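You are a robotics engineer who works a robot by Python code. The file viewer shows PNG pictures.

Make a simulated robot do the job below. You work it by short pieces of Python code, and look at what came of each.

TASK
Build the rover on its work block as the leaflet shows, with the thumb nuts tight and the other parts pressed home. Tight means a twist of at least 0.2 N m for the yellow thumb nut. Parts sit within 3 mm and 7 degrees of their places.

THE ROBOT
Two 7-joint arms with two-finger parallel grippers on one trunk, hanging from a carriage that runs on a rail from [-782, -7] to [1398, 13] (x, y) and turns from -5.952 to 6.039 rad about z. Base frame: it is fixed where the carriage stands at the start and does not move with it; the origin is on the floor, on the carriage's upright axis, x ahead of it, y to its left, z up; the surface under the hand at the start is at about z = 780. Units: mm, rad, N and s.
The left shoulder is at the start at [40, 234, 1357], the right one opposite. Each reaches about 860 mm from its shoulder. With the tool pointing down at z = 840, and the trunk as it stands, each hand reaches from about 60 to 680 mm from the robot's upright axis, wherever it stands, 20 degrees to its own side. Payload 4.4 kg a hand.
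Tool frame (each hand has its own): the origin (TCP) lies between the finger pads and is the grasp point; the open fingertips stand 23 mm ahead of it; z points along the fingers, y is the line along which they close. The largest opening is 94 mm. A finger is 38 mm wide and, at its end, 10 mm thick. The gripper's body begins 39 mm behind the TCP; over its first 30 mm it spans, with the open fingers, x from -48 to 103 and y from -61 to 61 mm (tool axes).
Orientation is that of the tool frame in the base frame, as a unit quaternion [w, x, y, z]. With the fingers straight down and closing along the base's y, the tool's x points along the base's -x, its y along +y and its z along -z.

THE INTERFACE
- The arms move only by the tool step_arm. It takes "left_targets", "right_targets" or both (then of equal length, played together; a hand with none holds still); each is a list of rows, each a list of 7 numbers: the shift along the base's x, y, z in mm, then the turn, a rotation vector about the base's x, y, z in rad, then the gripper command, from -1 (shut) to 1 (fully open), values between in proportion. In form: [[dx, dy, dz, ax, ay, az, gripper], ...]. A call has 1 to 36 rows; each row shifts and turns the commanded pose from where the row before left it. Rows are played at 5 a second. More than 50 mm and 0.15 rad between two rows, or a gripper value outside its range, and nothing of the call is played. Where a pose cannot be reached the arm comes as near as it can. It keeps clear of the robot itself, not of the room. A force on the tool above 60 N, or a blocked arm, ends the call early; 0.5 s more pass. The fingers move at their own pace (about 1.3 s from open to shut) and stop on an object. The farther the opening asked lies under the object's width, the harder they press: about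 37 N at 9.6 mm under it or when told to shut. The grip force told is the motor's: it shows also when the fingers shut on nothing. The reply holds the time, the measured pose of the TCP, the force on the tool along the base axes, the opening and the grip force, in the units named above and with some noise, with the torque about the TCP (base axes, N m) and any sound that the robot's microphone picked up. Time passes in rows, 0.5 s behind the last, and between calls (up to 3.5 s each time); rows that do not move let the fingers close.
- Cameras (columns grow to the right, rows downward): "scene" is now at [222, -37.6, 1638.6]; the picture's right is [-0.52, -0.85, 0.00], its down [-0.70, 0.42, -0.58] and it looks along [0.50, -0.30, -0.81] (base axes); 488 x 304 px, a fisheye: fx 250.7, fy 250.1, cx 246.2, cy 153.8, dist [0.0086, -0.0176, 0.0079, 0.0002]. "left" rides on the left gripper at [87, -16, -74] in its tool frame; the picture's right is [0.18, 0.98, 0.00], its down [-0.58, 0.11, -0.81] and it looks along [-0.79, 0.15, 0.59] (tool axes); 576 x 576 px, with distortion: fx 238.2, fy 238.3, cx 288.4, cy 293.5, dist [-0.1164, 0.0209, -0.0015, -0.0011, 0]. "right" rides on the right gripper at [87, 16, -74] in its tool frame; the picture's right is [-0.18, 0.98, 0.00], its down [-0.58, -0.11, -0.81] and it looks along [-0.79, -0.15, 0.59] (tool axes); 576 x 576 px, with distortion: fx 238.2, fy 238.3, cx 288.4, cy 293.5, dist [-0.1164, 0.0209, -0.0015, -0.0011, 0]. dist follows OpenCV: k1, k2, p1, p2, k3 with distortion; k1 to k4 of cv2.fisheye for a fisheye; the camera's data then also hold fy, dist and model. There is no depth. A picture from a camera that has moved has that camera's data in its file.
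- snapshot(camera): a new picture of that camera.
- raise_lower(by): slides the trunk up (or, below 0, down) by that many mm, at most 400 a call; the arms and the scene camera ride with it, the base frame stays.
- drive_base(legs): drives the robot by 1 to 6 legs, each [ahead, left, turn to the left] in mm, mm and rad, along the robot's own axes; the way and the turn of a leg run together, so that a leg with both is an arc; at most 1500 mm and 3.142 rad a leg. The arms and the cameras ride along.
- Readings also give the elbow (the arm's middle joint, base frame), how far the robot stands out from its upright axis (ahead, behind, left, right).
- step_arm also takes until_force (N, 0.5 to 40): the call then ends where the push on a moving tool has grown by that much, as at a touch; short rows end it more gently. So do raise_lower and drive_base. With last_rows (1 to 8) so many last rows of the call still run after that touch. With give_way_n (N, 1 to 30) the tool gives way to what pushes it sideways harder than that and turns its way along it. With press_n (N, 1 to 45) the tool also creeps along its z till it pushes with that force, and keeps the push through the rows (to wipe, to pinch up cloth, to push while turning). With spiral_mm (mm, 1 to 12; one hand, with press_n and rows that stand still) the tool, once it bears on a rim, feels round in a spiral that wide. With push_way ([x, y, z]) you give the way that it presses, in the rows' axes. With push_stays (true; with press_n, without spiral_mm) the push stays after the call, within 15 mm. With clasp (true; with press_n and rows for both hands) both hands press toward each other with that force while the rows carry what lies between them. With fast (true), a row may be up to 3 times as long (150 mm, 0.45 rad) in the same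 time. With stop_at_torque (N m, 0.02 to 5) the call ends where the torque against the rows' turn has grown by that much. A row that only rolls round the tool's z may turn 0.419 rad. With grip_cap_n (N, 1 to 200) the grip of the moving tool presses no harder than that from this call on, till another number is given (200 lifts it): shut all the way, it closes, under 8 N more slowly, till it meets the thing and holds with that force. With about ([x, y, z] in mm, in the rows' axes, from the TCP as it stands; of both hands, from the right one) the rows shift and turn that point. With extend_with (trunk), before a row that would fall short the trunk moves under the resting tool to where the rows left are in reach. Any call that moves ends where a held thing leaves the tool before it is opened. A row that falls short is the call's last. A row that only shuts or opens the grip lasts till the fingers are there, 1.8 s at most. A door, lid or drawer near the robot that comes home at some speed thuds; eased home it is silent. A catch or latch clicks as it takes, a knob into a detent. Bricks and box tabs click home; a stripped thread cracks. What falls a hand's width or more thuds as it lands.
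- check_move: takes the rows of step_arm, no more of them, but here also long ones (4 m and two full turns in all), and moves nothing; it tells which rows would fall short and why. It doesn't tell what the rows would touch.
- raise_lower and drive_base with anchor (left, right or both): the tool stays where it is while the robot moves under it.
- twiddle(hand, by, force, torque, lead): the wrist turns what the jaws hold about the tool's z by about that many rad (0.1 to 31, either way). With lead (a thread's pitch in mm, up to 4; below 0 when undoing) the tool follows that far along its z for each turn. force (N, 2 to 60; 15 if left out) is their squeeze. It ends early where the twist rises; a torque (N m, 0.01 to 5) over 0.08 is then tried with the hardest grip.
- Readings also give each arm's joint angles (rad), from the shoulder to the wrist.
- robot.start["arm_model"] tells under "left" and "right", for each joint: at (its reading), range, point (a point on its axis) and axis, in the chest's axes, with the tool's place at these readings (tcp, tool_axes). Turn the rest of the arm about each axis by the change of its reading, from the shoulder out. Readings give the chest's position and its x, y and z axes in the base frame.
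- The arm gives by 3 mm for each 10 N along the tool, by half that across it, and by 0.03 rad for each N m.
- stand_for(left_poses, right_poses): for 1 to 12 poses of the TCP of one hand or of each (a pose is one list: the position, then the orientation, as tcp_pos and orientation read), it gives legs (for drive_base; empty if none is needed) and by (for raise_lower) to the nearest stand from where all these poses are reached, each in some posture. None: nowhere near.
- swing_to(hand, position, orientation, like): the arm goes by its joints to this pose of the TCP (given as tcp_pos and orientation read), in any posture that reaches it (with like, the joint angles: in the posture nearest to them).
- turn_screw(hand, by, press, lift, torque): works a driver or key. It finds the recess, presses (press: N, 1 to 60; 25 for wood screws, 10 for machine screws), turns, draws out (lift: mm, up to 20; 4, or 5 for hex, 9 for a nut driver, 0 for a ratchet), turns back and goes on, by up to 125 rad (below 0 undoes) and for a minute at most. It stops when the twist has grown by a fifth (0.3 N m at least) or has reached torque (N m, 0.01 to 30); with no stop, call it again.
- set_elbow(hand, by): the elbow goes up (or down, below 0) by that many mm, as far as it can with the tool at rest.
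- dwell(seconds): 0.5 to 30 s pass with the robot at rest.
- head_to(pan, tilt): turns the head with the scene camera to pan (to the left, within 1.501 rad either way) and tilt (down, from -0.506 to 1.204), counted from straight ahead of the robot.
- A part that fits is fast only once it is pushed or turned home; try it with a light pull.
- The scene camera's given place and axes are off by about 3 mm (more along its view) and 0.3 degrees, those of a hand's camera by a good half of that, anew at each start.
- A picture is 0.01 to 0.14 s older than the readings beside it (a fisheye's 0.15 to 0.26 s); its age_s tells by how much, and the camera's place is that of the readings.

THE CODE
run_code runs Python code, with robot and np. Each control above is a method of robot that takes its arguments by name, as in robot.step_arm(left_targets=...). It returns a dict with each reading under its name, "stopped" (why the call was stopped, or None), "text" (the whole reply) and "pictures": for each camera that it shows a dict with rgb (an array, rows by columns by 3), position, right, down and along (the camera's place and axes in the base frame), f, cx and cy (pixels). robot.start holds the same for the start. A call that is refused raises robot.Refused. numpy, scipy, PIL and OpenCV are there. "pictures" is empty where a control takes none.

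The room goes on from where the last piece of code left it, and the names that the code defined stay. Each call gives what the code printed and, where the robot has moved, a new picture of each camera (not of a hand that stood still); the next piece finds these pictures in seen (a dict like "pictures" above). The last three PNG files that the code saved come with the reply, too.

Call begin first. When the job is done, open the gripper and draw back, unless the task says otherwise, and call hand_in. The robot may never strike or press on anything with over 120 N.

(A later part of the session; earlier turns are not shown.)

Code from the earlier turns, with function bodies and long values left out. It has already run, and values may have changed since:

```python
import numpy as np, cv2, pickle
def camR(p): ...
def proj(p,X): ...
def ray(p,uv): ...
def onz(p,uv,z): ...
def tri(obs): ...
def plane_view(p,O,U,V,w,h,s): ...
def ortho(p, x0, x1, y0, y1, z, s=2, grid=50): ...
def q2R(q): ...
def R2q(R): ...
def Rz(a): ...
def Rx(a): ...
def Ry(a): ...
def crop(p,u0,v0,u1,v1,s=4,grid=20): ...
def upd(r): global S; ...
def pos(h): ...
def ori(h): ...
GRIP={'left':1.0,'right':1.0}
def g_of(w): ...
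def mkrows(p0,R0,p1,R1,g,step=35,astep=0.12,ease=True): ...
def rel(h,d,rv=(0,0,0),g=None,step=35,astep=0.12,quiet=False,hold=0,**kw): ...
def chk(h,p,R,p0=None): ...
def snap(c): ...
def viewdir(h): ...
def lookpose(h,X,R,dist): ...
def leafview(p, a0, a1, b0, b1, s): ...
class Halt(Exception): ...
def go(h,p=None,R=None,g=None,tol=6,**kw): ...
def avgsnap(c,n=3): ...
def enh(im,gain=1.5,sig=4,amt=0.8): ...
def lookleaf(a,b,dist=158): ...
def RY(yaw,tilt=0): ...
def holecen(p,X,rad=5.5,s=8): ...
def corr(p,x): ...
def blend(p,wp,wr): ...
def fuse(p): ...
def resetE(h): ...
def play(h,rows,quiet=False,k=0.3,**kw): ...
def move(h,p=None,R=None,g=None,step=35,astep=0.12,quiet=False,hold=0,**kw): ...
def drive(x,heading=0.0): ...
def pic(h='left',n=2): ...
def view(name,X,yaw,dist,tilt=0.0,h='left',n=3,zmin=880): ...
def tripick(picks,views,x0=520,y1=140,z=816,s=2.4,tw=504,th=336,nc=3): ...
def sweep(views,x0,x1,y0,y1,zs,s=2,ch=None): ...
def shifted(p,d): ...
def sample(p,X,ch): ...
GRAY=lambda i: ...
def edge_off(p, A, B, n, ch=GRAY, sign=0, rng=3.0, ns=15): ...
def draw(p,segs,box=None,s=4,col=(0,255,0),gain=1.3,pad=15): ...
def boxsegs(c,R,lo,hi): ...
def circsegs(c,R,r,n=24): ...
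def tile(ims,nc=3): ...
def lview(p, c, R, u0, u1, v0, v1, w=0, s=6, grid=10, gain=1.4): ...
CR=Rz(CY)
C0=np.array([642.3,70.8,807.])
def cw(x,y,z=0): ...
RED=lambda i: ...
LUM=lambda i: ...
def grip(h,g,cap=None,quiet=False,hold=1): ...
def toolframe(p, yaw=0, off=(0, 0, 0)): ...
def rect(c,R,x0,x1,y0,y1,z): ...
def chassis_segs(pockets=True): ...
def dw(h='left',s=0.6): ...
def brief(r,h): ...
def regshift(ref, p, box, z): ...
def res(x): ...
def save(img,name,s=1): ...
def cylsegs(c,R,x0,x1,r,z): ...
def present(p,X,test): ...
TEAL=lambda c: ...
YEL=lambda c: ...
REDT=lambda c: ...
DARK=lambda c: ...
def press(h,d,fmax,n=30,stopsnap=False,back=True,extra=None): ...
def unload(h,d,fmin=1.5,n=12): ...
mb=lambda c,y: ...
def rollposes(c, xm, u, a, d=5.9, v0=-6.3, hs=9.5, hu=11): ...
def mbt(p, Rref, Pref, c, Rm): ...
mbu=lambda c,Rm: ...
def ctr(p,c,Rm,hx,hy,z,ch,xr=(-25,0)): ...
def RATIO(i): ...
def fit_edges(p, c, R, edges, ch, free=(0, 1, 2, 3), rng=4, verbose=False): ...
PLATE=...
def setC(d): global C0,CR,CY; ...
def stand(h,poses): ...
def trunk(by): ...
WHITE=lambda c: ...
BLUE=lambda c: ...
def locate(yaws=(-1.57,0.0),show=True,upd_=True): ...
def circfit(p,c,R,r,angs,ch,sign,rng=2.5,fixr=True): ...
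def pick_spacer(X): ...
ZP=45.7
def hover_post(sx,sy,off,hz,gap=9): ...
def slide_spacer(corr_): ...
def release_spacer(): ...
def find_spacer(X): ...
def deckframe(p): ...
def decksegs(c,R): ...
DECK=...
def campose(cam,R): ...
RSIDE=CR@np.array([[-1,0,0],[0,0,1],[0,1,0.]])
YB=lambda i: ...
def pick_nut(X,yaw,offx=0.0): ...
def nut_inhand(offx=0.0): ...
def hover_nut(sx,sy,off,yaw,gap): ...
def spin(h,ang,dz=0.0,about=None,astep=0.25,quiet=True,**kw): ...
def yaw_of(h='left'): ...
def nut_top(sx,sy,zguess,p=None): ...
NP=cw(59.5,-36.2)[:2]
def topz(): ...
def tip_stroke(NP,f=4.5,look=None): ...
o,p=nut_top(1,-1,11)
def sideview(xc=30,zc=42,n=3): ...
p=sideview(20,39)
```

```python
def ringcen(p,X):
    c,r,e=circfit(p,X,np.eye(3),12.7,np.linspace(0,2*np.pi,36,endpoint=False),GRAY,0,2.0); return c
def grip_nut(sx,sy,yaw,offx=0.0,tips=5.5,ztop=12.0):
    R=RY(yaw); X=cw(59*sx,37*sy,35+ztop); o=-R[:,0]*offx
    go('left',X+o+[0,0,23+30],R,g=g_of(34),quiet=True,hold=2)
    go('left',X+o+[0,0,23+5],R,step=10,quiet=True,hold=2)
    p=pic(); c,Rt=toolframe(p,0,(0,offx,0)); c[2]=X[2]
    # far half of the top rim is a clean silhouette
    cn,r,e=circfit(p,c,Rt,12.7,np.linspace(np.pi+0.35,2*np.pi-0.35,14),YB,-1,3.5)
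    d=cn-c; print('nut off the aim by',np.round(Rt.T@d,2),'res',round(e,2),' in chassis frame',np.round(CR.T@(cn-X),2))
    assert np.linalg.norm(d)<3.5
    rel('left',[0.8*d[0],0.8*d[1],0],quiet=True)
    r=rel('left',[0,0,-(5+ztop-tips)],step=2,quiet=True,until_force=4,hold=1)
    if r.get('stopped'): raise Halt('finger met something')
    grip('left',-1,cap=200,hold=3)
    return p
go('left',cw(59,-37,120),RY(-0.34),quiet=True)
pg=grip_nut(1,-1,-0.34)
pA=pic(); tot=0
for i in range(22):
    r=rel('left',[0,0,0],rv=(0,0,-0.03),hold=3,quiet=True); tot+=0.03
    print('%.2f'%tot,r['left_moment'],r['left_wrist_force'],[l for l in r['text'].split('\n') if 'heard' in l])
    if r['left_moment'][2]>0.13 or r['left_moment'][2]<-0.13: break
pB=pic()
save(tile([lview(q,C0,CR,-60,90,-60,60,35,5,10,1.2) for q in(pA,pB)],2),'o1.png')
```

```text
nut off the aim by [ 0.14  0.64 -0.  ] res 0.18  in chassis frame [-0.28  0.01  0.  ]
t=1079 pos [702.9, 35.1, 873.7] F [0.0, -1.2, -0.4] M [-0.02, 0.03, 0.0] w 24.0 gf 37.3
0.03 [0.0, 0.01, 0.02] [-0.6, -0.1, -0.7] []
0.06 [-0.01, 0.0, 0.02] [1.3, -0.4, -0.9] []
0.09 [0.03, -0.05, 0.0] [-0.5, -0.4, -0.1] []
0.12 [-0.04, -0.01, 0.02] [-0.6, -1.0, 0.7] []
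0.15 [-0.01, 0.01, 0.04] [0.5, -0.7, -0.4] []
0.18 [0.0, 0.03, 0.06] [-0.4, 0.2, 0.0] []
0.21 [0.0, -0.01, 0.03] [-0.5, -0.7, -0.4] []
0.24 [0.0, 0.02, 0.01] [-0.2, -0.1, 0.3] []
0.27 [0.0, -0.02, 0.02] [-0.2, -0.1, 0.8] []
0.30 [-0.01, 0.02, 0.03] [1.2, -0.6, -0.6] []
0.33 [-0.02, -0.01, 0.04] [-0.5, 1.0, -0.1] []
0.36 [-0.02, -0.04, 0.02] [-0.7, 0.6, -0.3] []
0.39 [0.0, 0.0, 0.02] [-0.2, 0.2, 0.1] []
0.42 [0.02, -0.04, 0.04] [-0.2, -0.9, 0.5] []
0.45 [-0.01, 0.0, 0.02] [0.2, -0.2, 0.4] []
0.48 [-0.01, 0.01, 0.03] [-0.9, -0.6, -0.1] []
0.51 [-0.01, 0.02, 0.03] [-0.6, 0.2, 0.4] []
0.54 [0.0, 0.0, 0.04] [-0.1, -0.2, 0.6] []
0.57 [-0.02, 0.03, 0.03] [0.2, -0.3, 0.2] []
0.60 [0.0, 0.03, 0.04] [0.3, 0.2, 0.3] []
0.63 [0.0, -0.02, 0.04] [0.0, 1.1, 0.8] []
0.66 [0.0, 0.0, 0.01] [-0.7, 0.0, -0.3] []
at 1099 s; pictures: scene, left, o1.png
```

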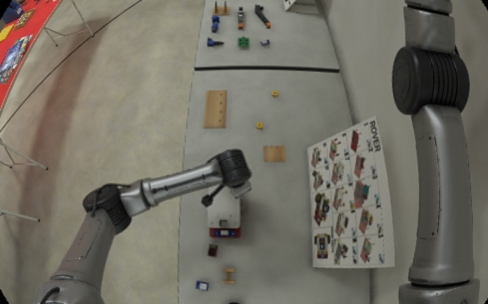

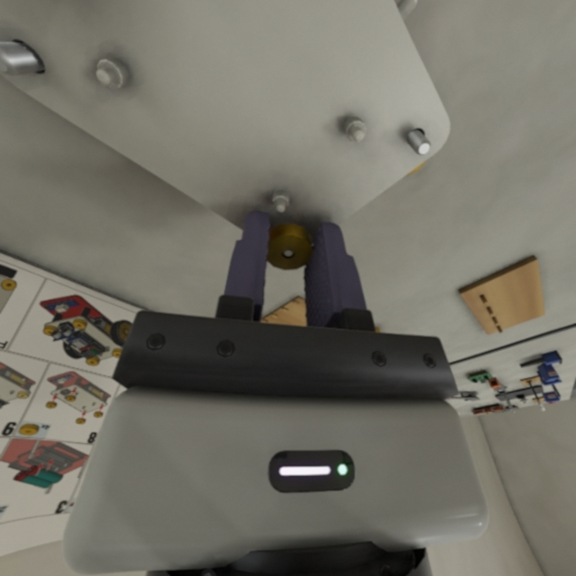

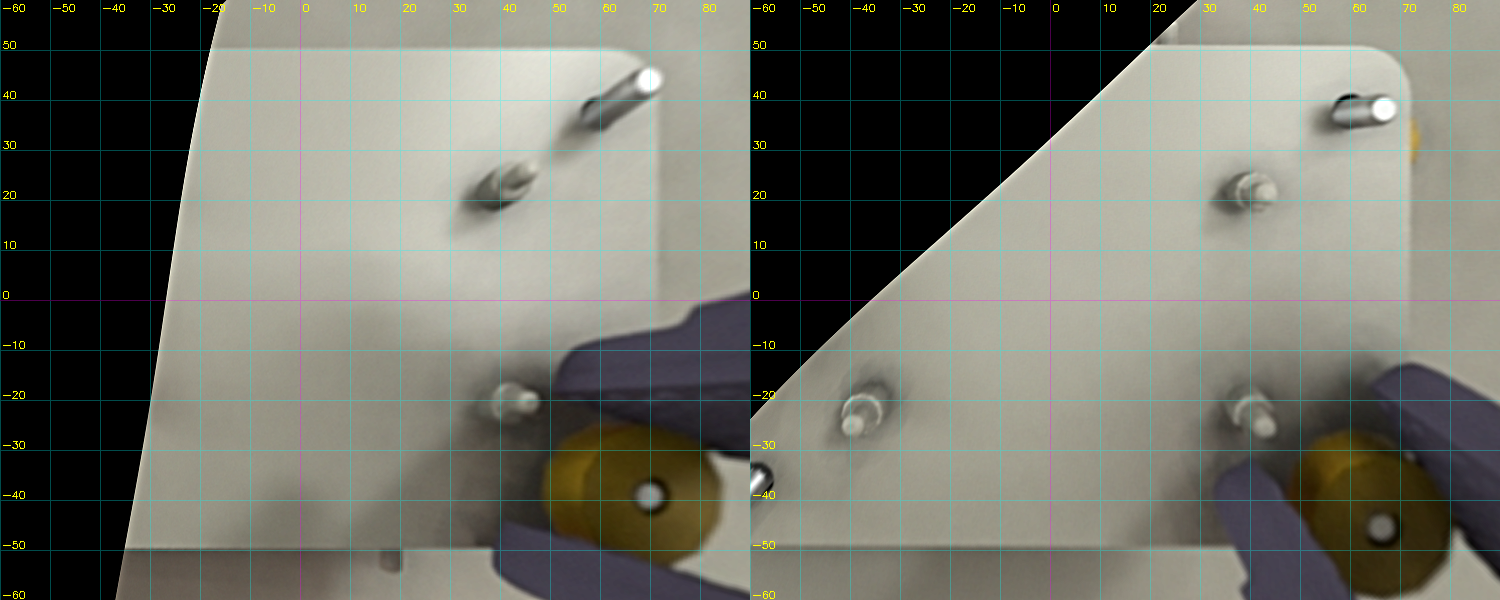

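```python
def heard(r): return [l for l in r['text'].split('\n') if l.startswith('heard')]
def regrip(y0,about=None):
    grip('left',g_of(30.5),quiet=True,hold=1)
    spin('left',y0-yaw_of(),about=about,astep=0.14)
    grip('left',-1,cap=200,hold=2,quiet=True)
def run_stroke(ang,thr=0.1,st=0.068,about=None):
    ms=[]
    for i in range(int(round(ang/st))):
        r=spin('left',-st,dz=-st/6.283,about=about); ms.append(r['left_moment'][2])
        if heard(r): print(heard(r))
        if ms[-1]>thr: break
    print('Mz',ms,'F',r['left_wrist_force'],'w',r['left_width']); return ms[-1]>thr
for k in range(8):
    regrip(-0.36)
    if run_stroke(0.68): break
pB=pic(); print(yaw_of())
save(lview(pB,C0,CR,-60,90,-60,60,35,6,10,1.2),'o1.png')
```

```text
Mz [0.01, 0.0, 0.02, 0.05, 0.06, 0.02, 0.03, 0.02, 0.03, 0.05] F [0.2, -0.4, 0.2] w 24.5
Mz [0.12] F [0.3, 0.1, -0.4] w 24.5
-0.42936738772208893
at 1114 s; pictures: scene, left, o1.png
```

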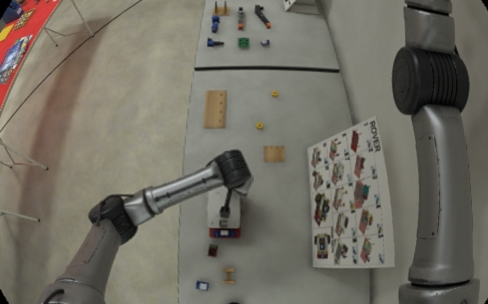

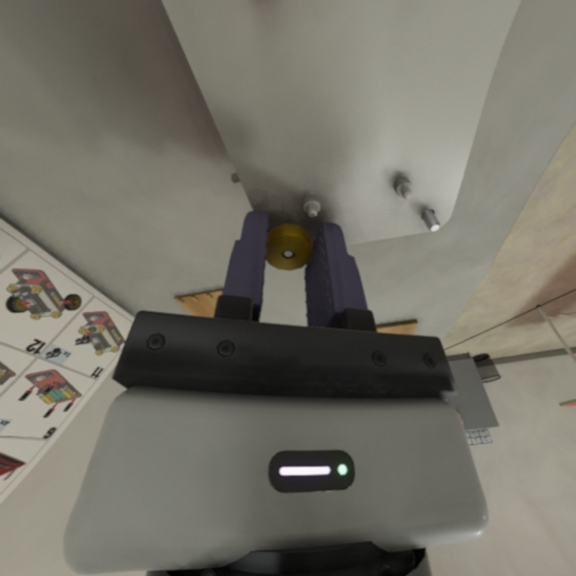

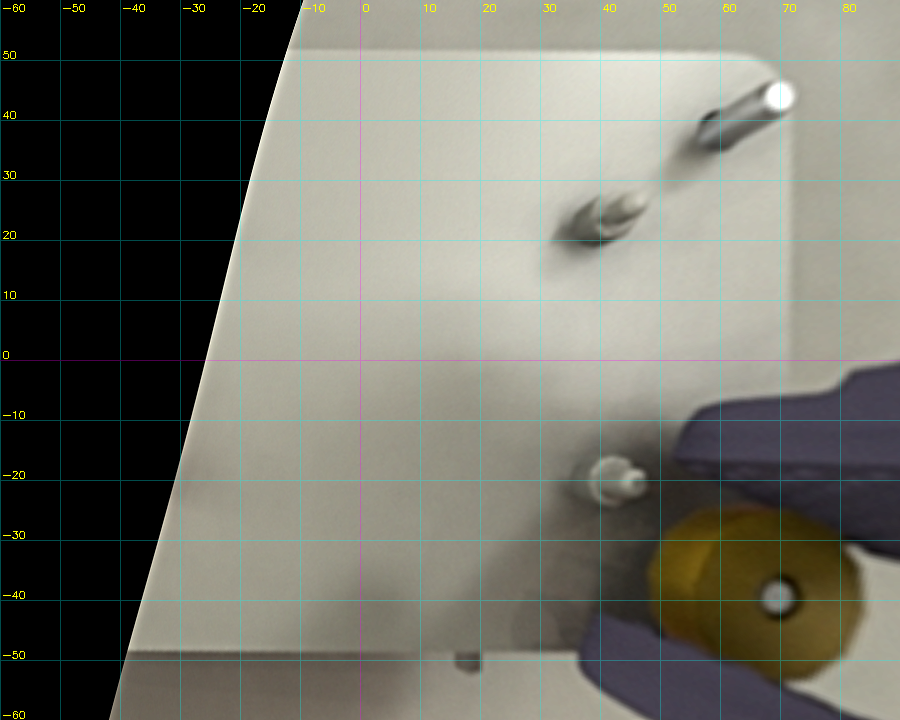

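```python
def deck_yaw(p):
    a=[edge_off(p,cw(x,50,35),cw(x+10,50,35),CR[:,1],GRAY,-1,6)[0] for x in(-5,45)]
    b=[edge_off(p,cw(x,-50,35),cw(x+10,-50,35),-CR[:,1],GRAY,-1,6)[0] for x in(-30,-5)]
    return np.round([a[0],a[1],-b[0],-b[1]],2),round((a[1]-a[0])/50,4)
print(deck_yaw(pB))
for i in range(8):
    r=rel('left',[0,0,0],rv=(0,0,-0.012),hold=4,quiet=True); p=pic()
    dy=deck_yaw(p); print(r['left_moment'],r['left_wrist_force'],dy,heard(r))
    if r['left_moment'][2]>0.27 or dy[1]<-0.04: break
```

```text
(array([1.76, 1.42, 1.55, 1.44]), -0.0067)
[-0.01, 0.01, 0.02] [-0.4, 0.5, 0.2] (array([1.54, 1.1 , 1.37, 1.22]), -0.0088) []
[-0.01, 0.04, 0.07] [-2.4, -0.9, 0.6] (array([0.69, 0.32, 0.11, 0.01]), -0.0075) []
[-0.03, 0.01, 0.01] [0.3, 0.1, 0.0] (array([1.59, 1.24, 1.  , 0.86]), -0.007) []
[-0.01, 0.01, 0.04] [0.2, 0.2, -0.7] (array([0.75, 0.4 , 1.1 , 0.99]), -0.0069) []
[0.01, 0.03, 0.05] [-0.6, -0.2, -0.1] (array([1.18, 0.83, 0.96, 0.87]), -0.007) []
[0.02, 0.0, 0.05] [-1.7, -0.4, 0.3] (array([0.61, 0.29, 0.32, 0.23]), -0.0064) []
[0.0, 0.01, 0.04] [-0.2, -0.6, 1.0] (array([0.58, 0.25, 0.96, 0.86]), -0.0066) []
[0.01, 0.01, 0.01] [0.0, -0.5, -0.3] (array([1.21, 0.89, 0.61, 0.51]), -0.0064) []
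at 1123 s; pictures: scene, left
```

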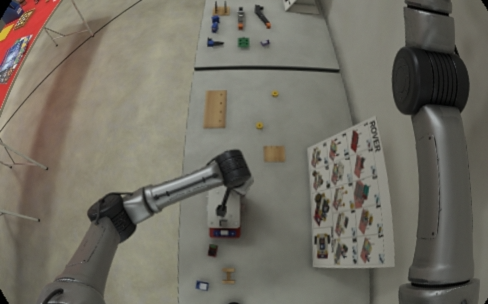

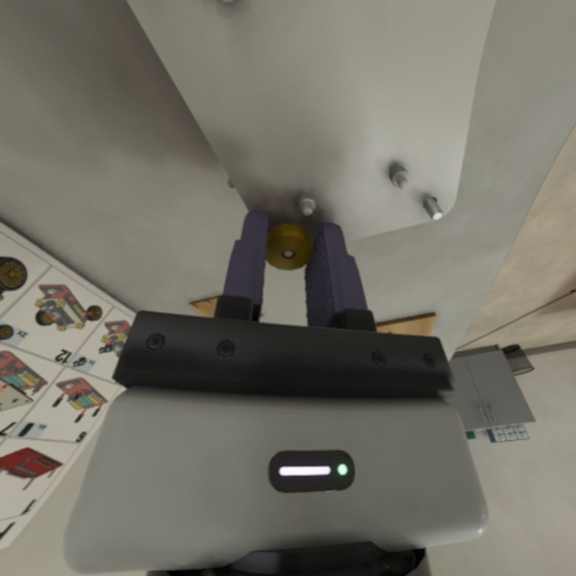

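```python
def meanM(n=5):
    r=play('left',[[0,0,0,0,0,0,GRIP['left']]]*n,True); return r['left_moment'][2]
def run_stroke(ang,thr=0.085,st=0.068,about=None):
    ms=[]; hit=False
    for i in range(int(round(ang/st))):
        r=spin('left',-st,dz=-st/6.283,about=about); m=r['left_moment'][2]
        if about is not None:
            d=pos('left')[:2]-about; F=r['left_wrist_force']; m=round(m+(d[0]*F[1]-d[1]*F[0])/1000,2)
        if heard(r): print(heard(r))
        if m>thr: m=round(0.3*m+0.7*meanM(),3) if about is None else m
        ms.append(m)
        if m>thr: hit=True; break
    print('Mz',ms,'F',r['left_wrist_force'],'w',r['left_width']); return hit
hit=run_stroke(0.5)
for k in range(8):
    if hit: break
    regrip(-0.36); hit=run_stroke(0.68); print(deck_yaw(pic()))
print(yaw_of())
```

```text
Mz [0.034, 0.06, 0.07, 0.06, 0.05, 0.041, 0.03] F [0.3, -0.1, -0.7] w 24.5
Mz [0.07, 0.034, 0.06, 0.09] F [0.3, 0.3, -0.4] w 24.2
(array([1.87, 1.45, 1.52, 1.35]), -0.0084)
-0.6307392921597716
at 1141 s; pictures: scene, left
```

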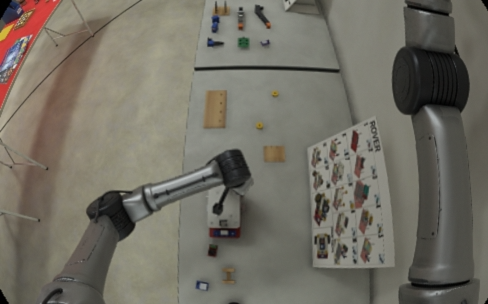

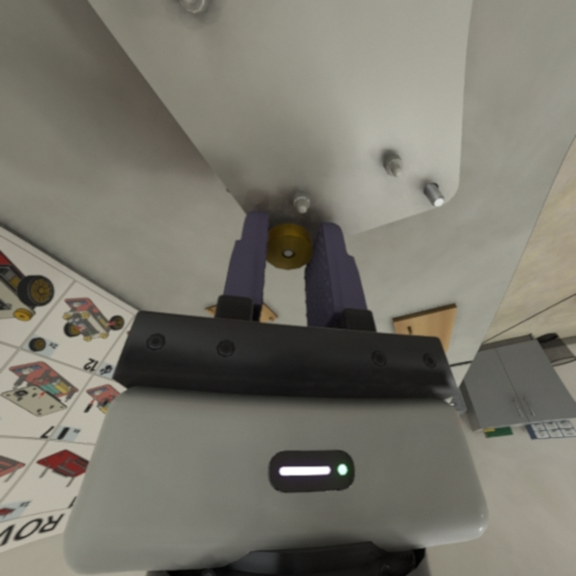

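```python
for i in range(10):
    r=rel('left',[0,0,0],rv=(0,0,-0.04),hold=6,quiet=True); p=pic()
    dy=deck_yaw(p); print(round(yaw_of(),2),r['left_moment'],r['left_wrist_force'],dy,heard(r))
    if r['left_moment'][2]>0.27 or dy[1]<-0.03 or np.isnan(dy[1]): break
```

```text
-0.67 [-0.01, 0.03, 0.04] [0.0, 0.1, 0.0] (array([ nan, 1.17, 1.31, 1.17]), nan) []
at 1143 s; pictures: scene
```

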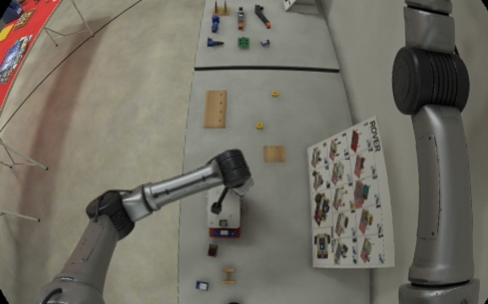

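```python
def deck_pose(p,sx,sy):
    ed=[(sx*x,sy*50,sx*(x+12),sy*50,35,0,sy,-1) for x in(-48,-32,-16,0)]+[(sx*x,-sy*50,sx*(x+10),-sy*50,35,0,-sy,-1) for x in(20,38)]
    ed+=[(sx*72.3,-sy*y,sx*72.3,-sy*(y+10),35,sx,0,-1) for y in(14,28)]
    d=fit_edges(p,C0,CR,ed,GRAY,free=(0,1,3),rng=6); return np.round([d[0],d[1],d[3]*1000],1)
for i in range(9):
    r=rel('left',[0,0,0],rv=(0,0,-0.04),hold=6,quiet=True); p=pic()
    dy=deck_pose(p,1,-1); print(round(yaw_of(),2),r['left_moment'],r['left_wrist_force'],dy,heard(r))
    if r['left_moment'][2]>0.27 or dy[2]<-30: break
```

```text
-0.71 [0.02, 0.02, 0.07] [0.1, -0.4, 0.7] [ 0.2  0.8 -7. ] []
-0.75 [0.03, 0.02, 0.05] [-0.5, 0.0, 1.1] [-0.   1.7 -8.4] []
-0.79 [0.02, -0.01, 0.06] [0.1, -0.6, 0.7] [-0.2  1.1 -9.1] []
-0.83 [-0.01, 0.0, 0.02] [0.0, -0.1, 1.4] [ -0.1   1.2 -12.7] []
-0.87 [0.03, 0.0, 0.03] [0.4, -0.3, 0.0] [ -0.4   1.3 -16.1] []
-0.91 [0.04, -0.02, 0.06] [0.0, -0.4, 0.1] [ -0.4   0.5 -16. ] []
-0.96 [0.06, 0.01, 0.06] [-0.8, -0.2, 0.4] [ -0.8   0.8 -19.2] []
-0.99 [0.0, 0.0, 0.11] [-0.6, -1.8, -0.4] [ -0.3   1.2 -26.6] []
-1.03 [0.01, 0.04, 0.09] [-2.6, 0.3, -0.2] [  0.1   1.5 -26. ] []
at 1156 s; pictures: scene, left
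```

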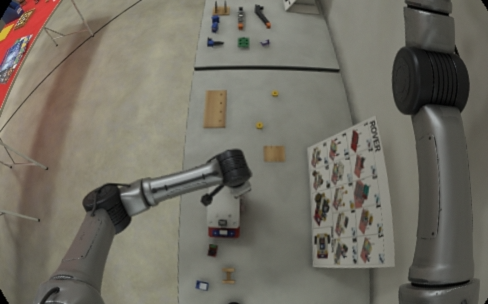

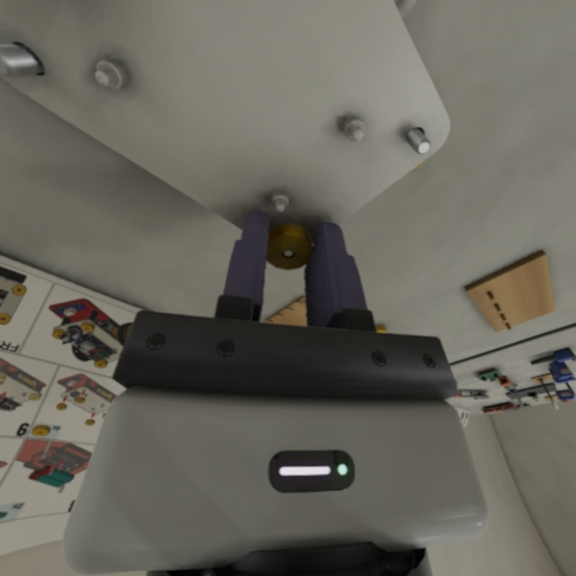

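```python
regrip(-0.40)
for i in range(14):
    r=rel('left',[0,0,0],rv=(0,0,-0.035),hold=6,quiet=True); p=pic()
    dy=deck_pose(p,1,-1); print(round(yaw_of(),2),r['left_moment'],r['left_wrist_force'],dy,heard(r))
    if r['left_moment'][2]>0.27 or dy[2]<-50: break
```

```text
-0.44 [0.02, 0.01, 0.07] [-0.8, 0.3, 0.1] [  0.    2.2 -19.3] []
-0.47 [-0.01, 0.05, 0.07] [0.2, -0.2, 0.1] [  0.3   2.8 -18.3] []
-0.51 [-0.02, 0.02, 0.07] [-0.2, -0.5, 3.0] [  1.    2.7 -20.1] []
-0.54 [0.0, 0.0, 0.06] [-0.4, -1.1, 0.3] [  0.8   2.5 -24. ] []
-0.58 [-0.04, 0.0, 0.05] [-0.6, -0.7, -0.2] [  0.5   3.8 -29.4] []
-0.61 [0.03, 0.01, 0.05] [0.1, 0.2, -0.4] [  0.1   3.4 -36.2] []
-0.64 [-0.01, 0.03, 0.09] [-1.7, -1.1, 0.5] [  0.6   4.4 -42.3] []
-0.68 [0.0, 0.06, 0.05] [0.0, 0.0, -0.7] [  1.2   4.5 -40.1] []
-0.71 [0.05, 0.03, 0.1] [-1.9, 1.2, 1.1] [ 4.3  0.9 36.1] []
-0.75 [-0.03, -0.02, 0.05] [-0.9, -0.8, -0.1] [ 6.9  2.4 51.2] []
-0.78 [-0.01, -0.04, 0.08] [-2.9, 0.1, 0.6] [ 6.2  0.8 24.6] []
-0.82 [-0.01, 0.04, 0.08] [0.2, -0.8, 0.7] [  5.8   1.8 186.9] []
-0.85 [-0.07, 0.15, 0.09] [-0.6, -1.0, 0.1] [  3.2  -0.1 132.6] []
-0.89 [-0.13, 0.08, 0.06] [-0.6, -1.9, 0.0] [ 8.2  0.2 83.7] []
at 1181 s; pictures: scene, left
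```

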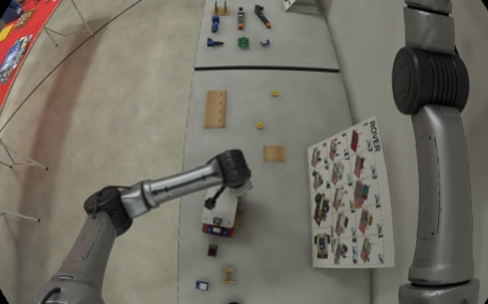

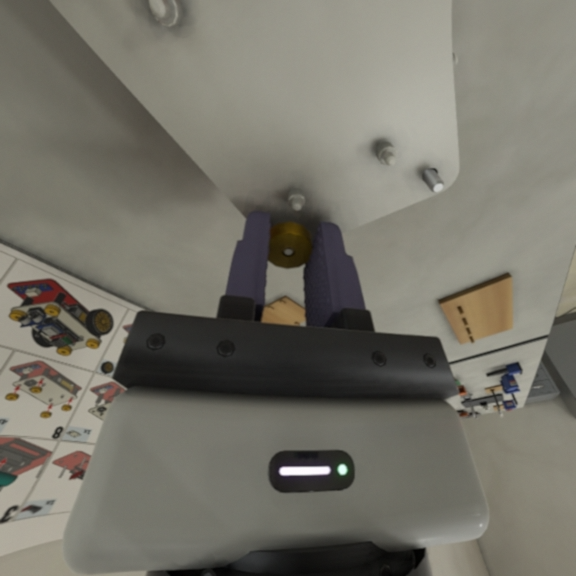

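```python
import inspect
print(DECK); print(PLATE)
p=pic(); s=robot.snapshot(camera='scene')['pictures']['scene']
from PIL import Image
Image.fromarray(p['rgb'].astype(np.uint8)).resize((1000,1000),Image.LANCZOS).save('a.png')
Image.fromarray(s['rgb'].astype(np.uint8)).resize((1220,760),Image.LANCZOS).save('b.png')
```

```text
[(-72.3, -38, -72.3, -18, 35, -1, 0, -1), (-72.3, 18, -72.3, 38, 35, -1, 0, -1), (72.3, -35, 72.3, -5, 35, 1, 0, -1), (72.3, 5, 72.3, 25, 35, 1, 0, -1), (-50, 50, -25, 50, 35, 0, 1, -1), (38, 50, 55, 50, 35, 0, 1, -1), (-50, -50, -25, -50, 35, 0, -1, -1), (38, -50, 55, -50, 35, 0, -1, -1)]
[(-104, -38, -104, -15, 0, -1, 0, -1), (-104, -12, -104, 12, 0, -1, 0, -1), (-104, 15, -104, 38, 0, -1, 0, -1), (71, -25, 71, -5, 0, 1, 0, -1), (71, 5, 71, 25, 0, 1, 0, -1), (-92, 50, -80, 50, 0, 0, 1, -1), (-80, 50, -68, 50, 0, 0, 1, -1), (-52, 50, -40, 50, 0, 0, 1, -1), (-92, -50, -80, -50, 0, 0, -1, -1), (-80, -50, -68, -50, 0, 0, -1, -1), (-52, -50, -40, -50, 0, 0, -1, -1)]
at 1181 s; pictures: a.png, b.png
```

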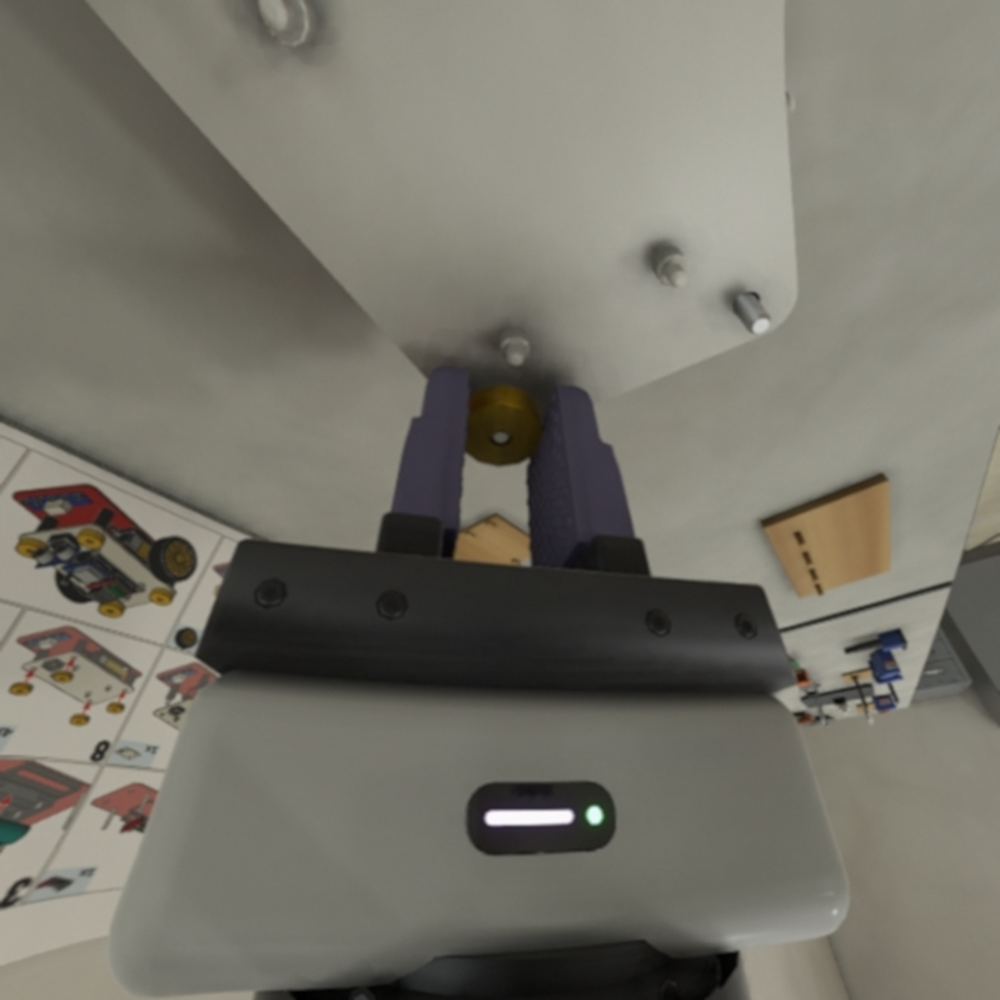

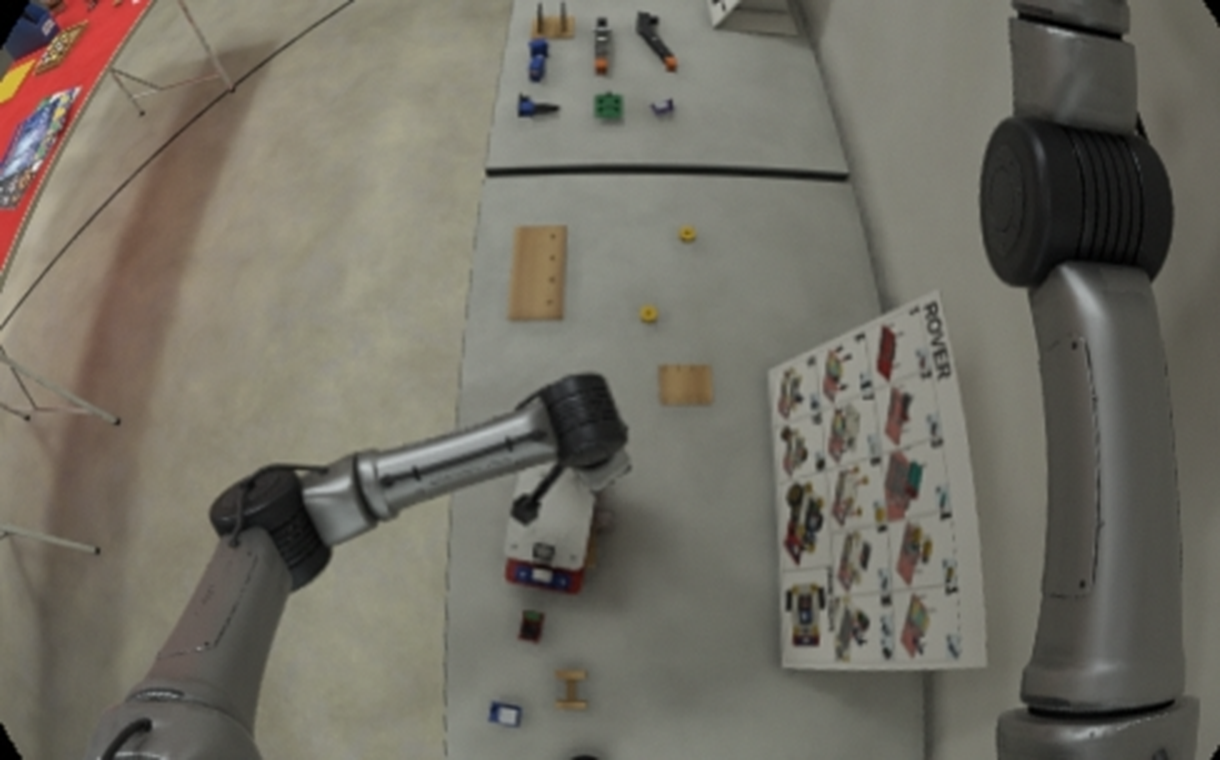

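```python
k=576/1000
tip=onz(p,(760*k-0.2,325*k-0.2),C0[2]+ZP); print(tip)
nutc=onz(p,(501*k-0.2,437*k-0.2),C0[2]+ZP); print(nutc, p['tcp'])
d=tip-nutc; yaw=np.arctan2(d[1],d[0])-np.pi/2; print('len',np.linalg.norm(d),'yaw',yaw)
CY=yaw; CR=Rz(CY); C0=np.r_[((tip+nutc)/2)[:2],809.3]-CR@np.array([59,0,0.])
print(C0)
d=fit_edges(p,C0,CR,[(x,50,x+12,50,35,0,1,-1) for x in(0,16,32,48)]+[(x,-50,x+10,-50,35,0,-1,-1) for x in(-30,-10,10,30)]+[(72.3,y,72.3,y+10,35,1,0,-1) for y in(0,14,28)],GRAY,free=(0,1,3),rng=4,verbose=True); setC(d)
save(draw(p,rect(C0,CR,-72.3,72.3,-50,50,35),box=(0,0,576,300),s=2),'a.png')
print(cw(59,-37,47))
```

```text
[715.451 107.739 855.   ]
[703.931  33.89  855.   ] [703.176  34.378 874.039]
len 74.74181727792588 yaw -0.1547380298740395
[651.396  79.908 809.3  ]
  fit [-0.97  0.89  0.  ] yaw 0.0037 res [-0.2 -0.1  0.   0.  -0.1 -0.2 -0.   0.2  0.  -0.2]
chassis [650.579  80.94  809.3  ] yaw -0.1510 from start [ 8.279 10.14 ]
[703.34   35.483 856.3  ]
at 1181 s; pictures: a.png
```

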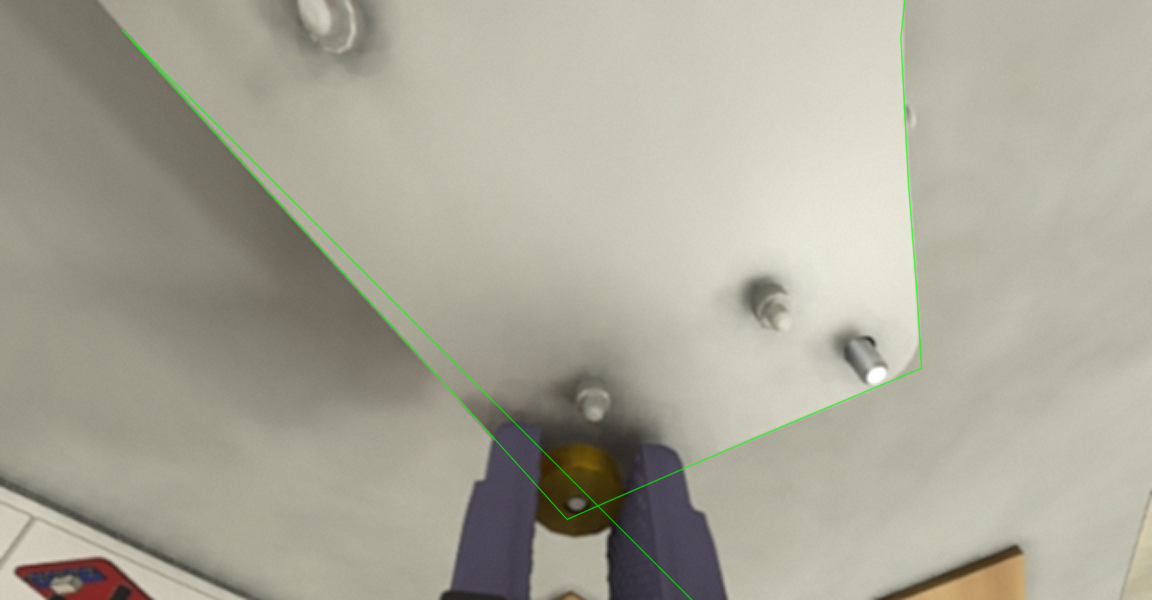

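```python
EDR=[(x,50,x+12,50,35,0,1,-1) for x in(0,16,32,48)]+[(x,-50,x+10,-50,35,0,-1,-1) for x in(-30,-10,10,30)]+[(72.3,y,72.3,y+10,35,1,0,-1) for y in(0,14,28)]
resetE('left')
for i in range(2):
    r=spin('left',0.03)
    p=pic(); d=fit_edges(p,C0,CR,EDR,GRAY,free=(0,1,3),rng=5,verbose=True); setC(d)
    print('yaw',round(yaw_of(),3),r['left_moment'],r['left_wrist_force'])
save(draw(p,[(cw(x0,y0,z),cw(x1,y1,z)) for x0,y0,x1,y1,z,*_ in EDR],box=(0,0,576,300),s=2),'a.png')
```

```text
fit [-1.5  -0.13  0.  ] yaw -0.0038 res [ 0.1  0.  -0.  -0.1  0.   0.2  0.   0.   0.  -0. ]
chassis [649.08   81.033 809.3  ] yaw -0.1548 from start [ 6.78  10.233]
yaw -0.864 [-0.03, 0.08, -0.11] [1.0, 1.4, -0.2]
  fit [-0.21 -0.12  0.  ] yaw 0.0021 res [ 0.1  0.   0.  -0.   0.   0.1 -0.   0.   0.  -0. ]
chassis [648.85   80.948 809.3  ] yaw -0.1527 from start [ 6.55  10.148]
yaw -0.834 [-0.01, -0.03, -0.1] [0.3, 0.2, 1.2]
at 1183 s; pictures: scene, left, a.png
```

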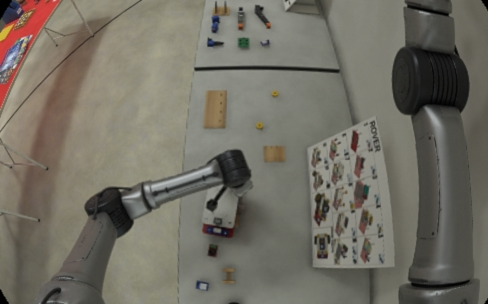

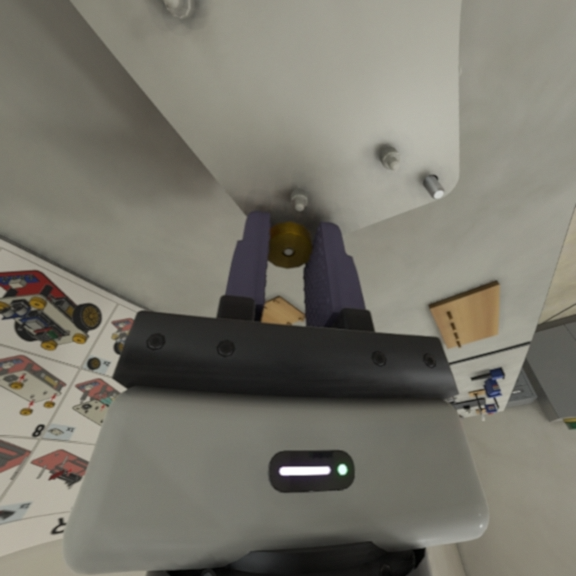

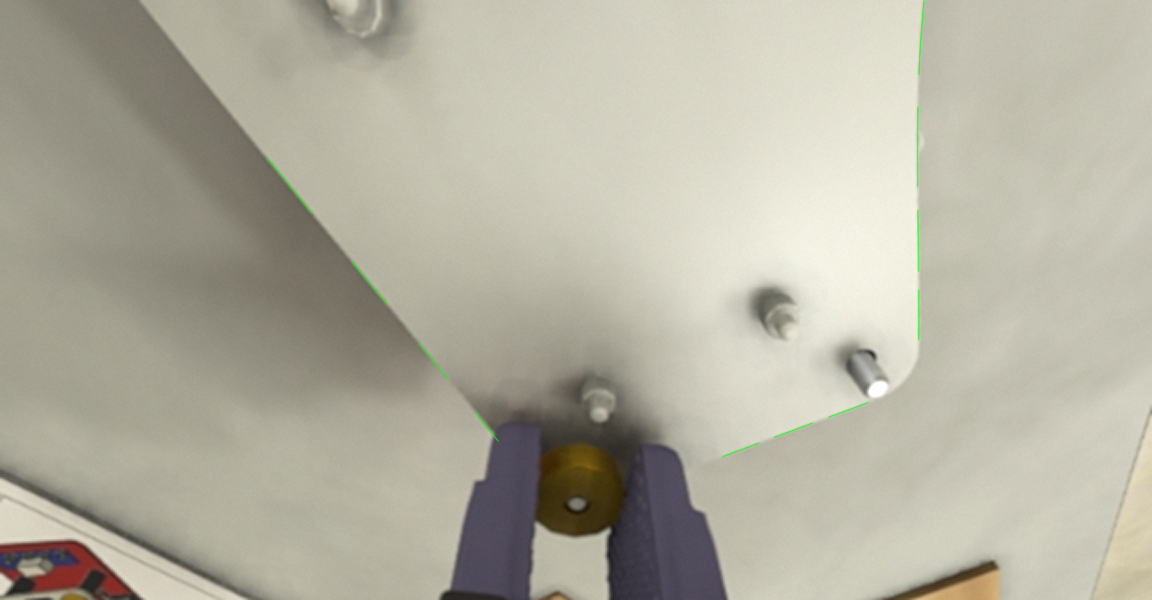

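```python
r=spin('left',-0.06); print(r['left_moment'])
grip('left',g_of(31),quiet=True,hold=2)
rel('left',[0,0,40],step=8,quiet=True)
p=view('rv',cw(0,0,35),0.0,190,0.29)
d=fit_edges(p,C0,CR,DECK,GRAY,free=(0,1,3),rng=5,verbose=True); setC(d)
save(lview(p,C0,np.eye(3),-130,130,-100,100,35,5,20,1.2),'a.png')
save(lview(p,C0,np.eye(3),-130,130,-100,100,-4,5,20,1.5),'b.png')
```

```text
[0.07, -0.07, 0.12]
  fit [2.08 1.48 0.  ] yaw -0.0464 res [ 0.2  0.1  0.   0.1 -0.   2.1]
chassis [651.127  82.09  809.3  ] yaw -0.1991 from start [ 8.827 11.29 ]
at 1189 s; pictures: scene, left, a.png, b.png
```

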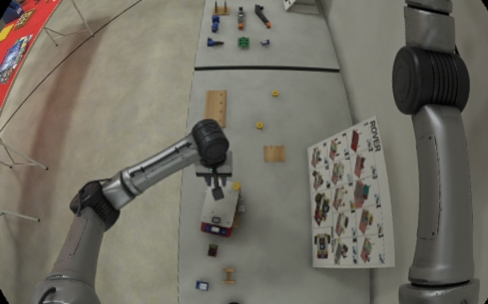

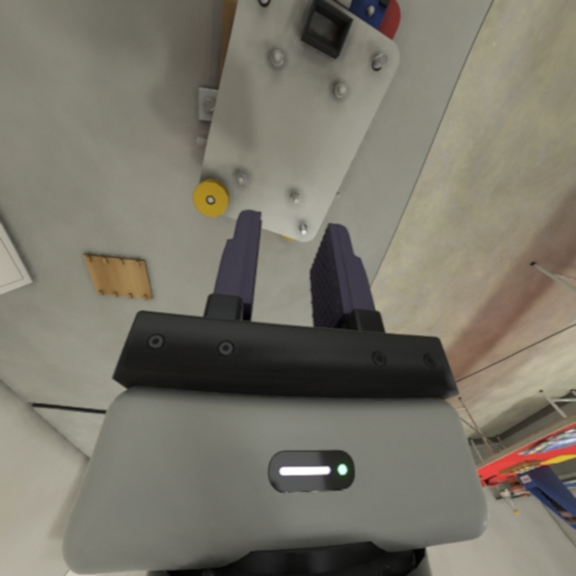

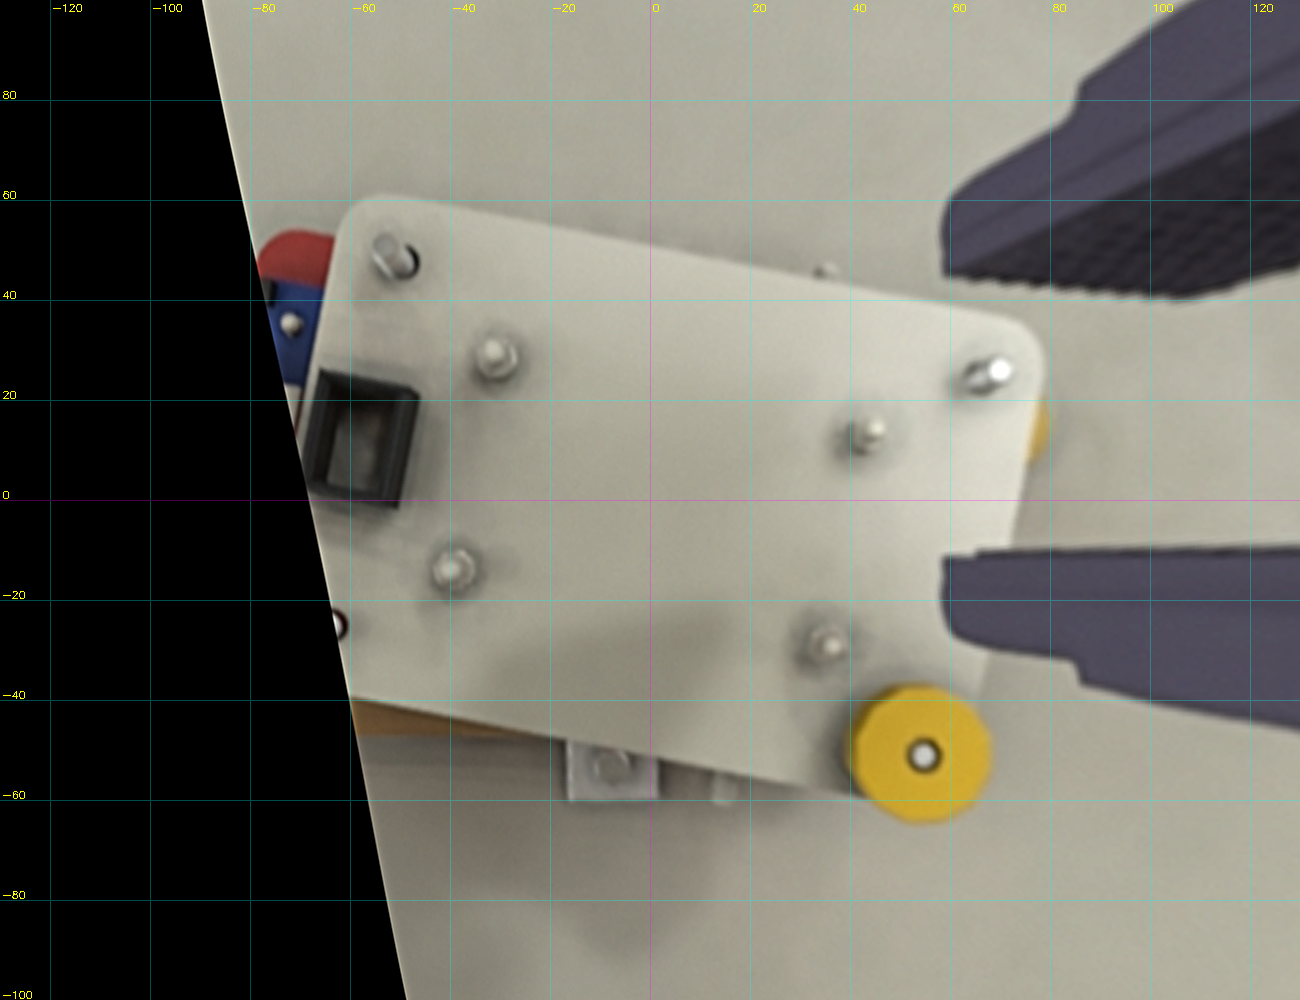

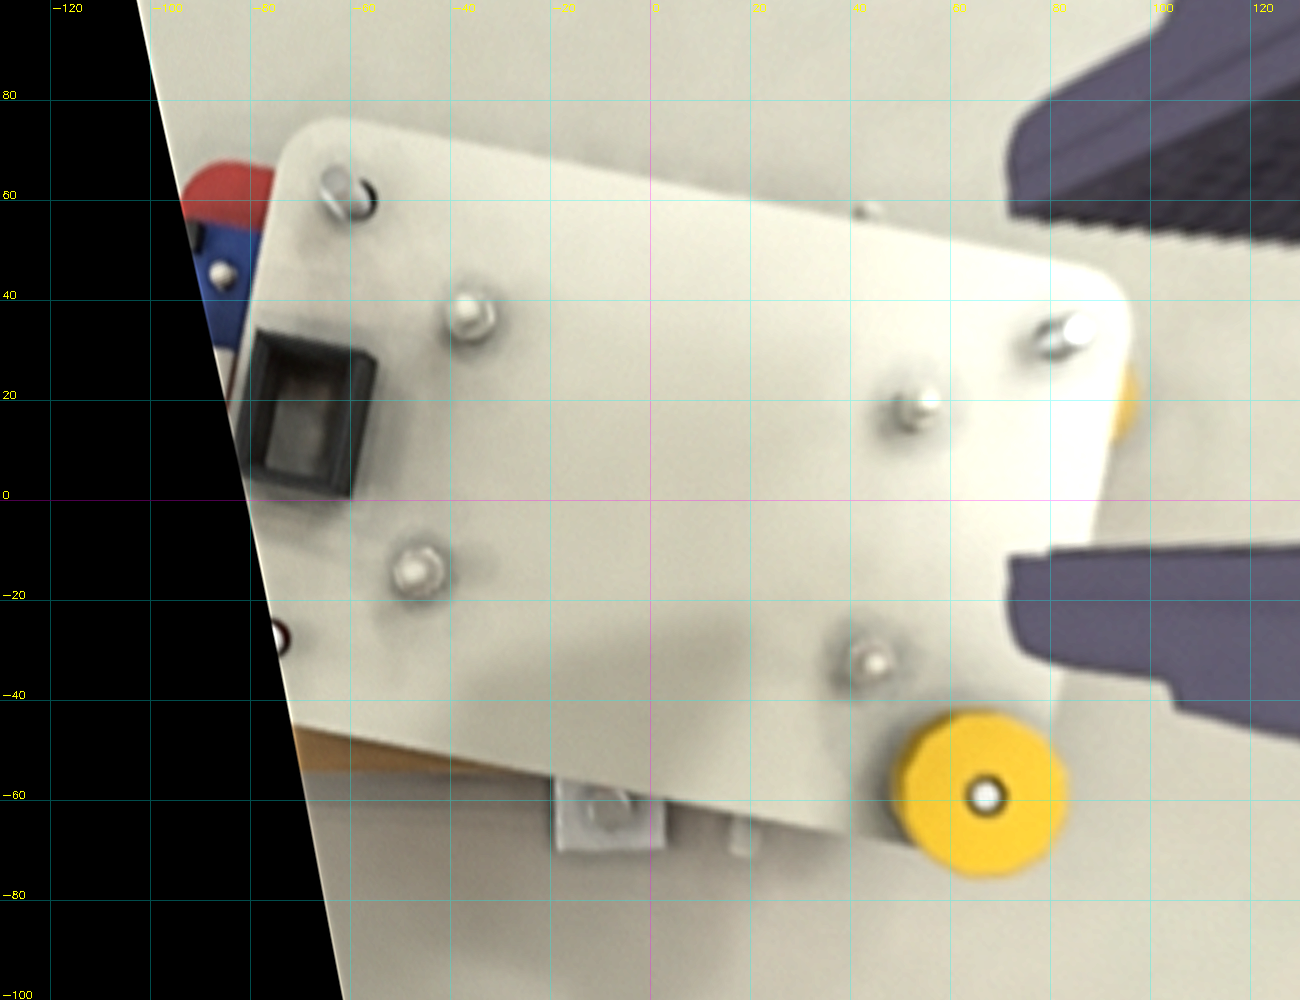

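```python
R=RY(CY); X=cw(-64,0,35)
go('left',X+[0,0,23+45],R,g=g_of(33),quiet=True,hold=2)
go('left',X+[0,0,23+15],R,step=10,quiet=True,hold=2)
p=pic(); save(draw(p,boxsegs(cw(-59,0,35),CR,(-8.75,-11.7,0),(8.75,11.7,10))+[(cw(-59,sy*37,35),cw(-59,sy*37,ZP)) for sy in(-1,1)],box=(150,100,440,330),s=4),'a.png')
```

```text
at 1192 s; pictures: scene, left, a.png
```

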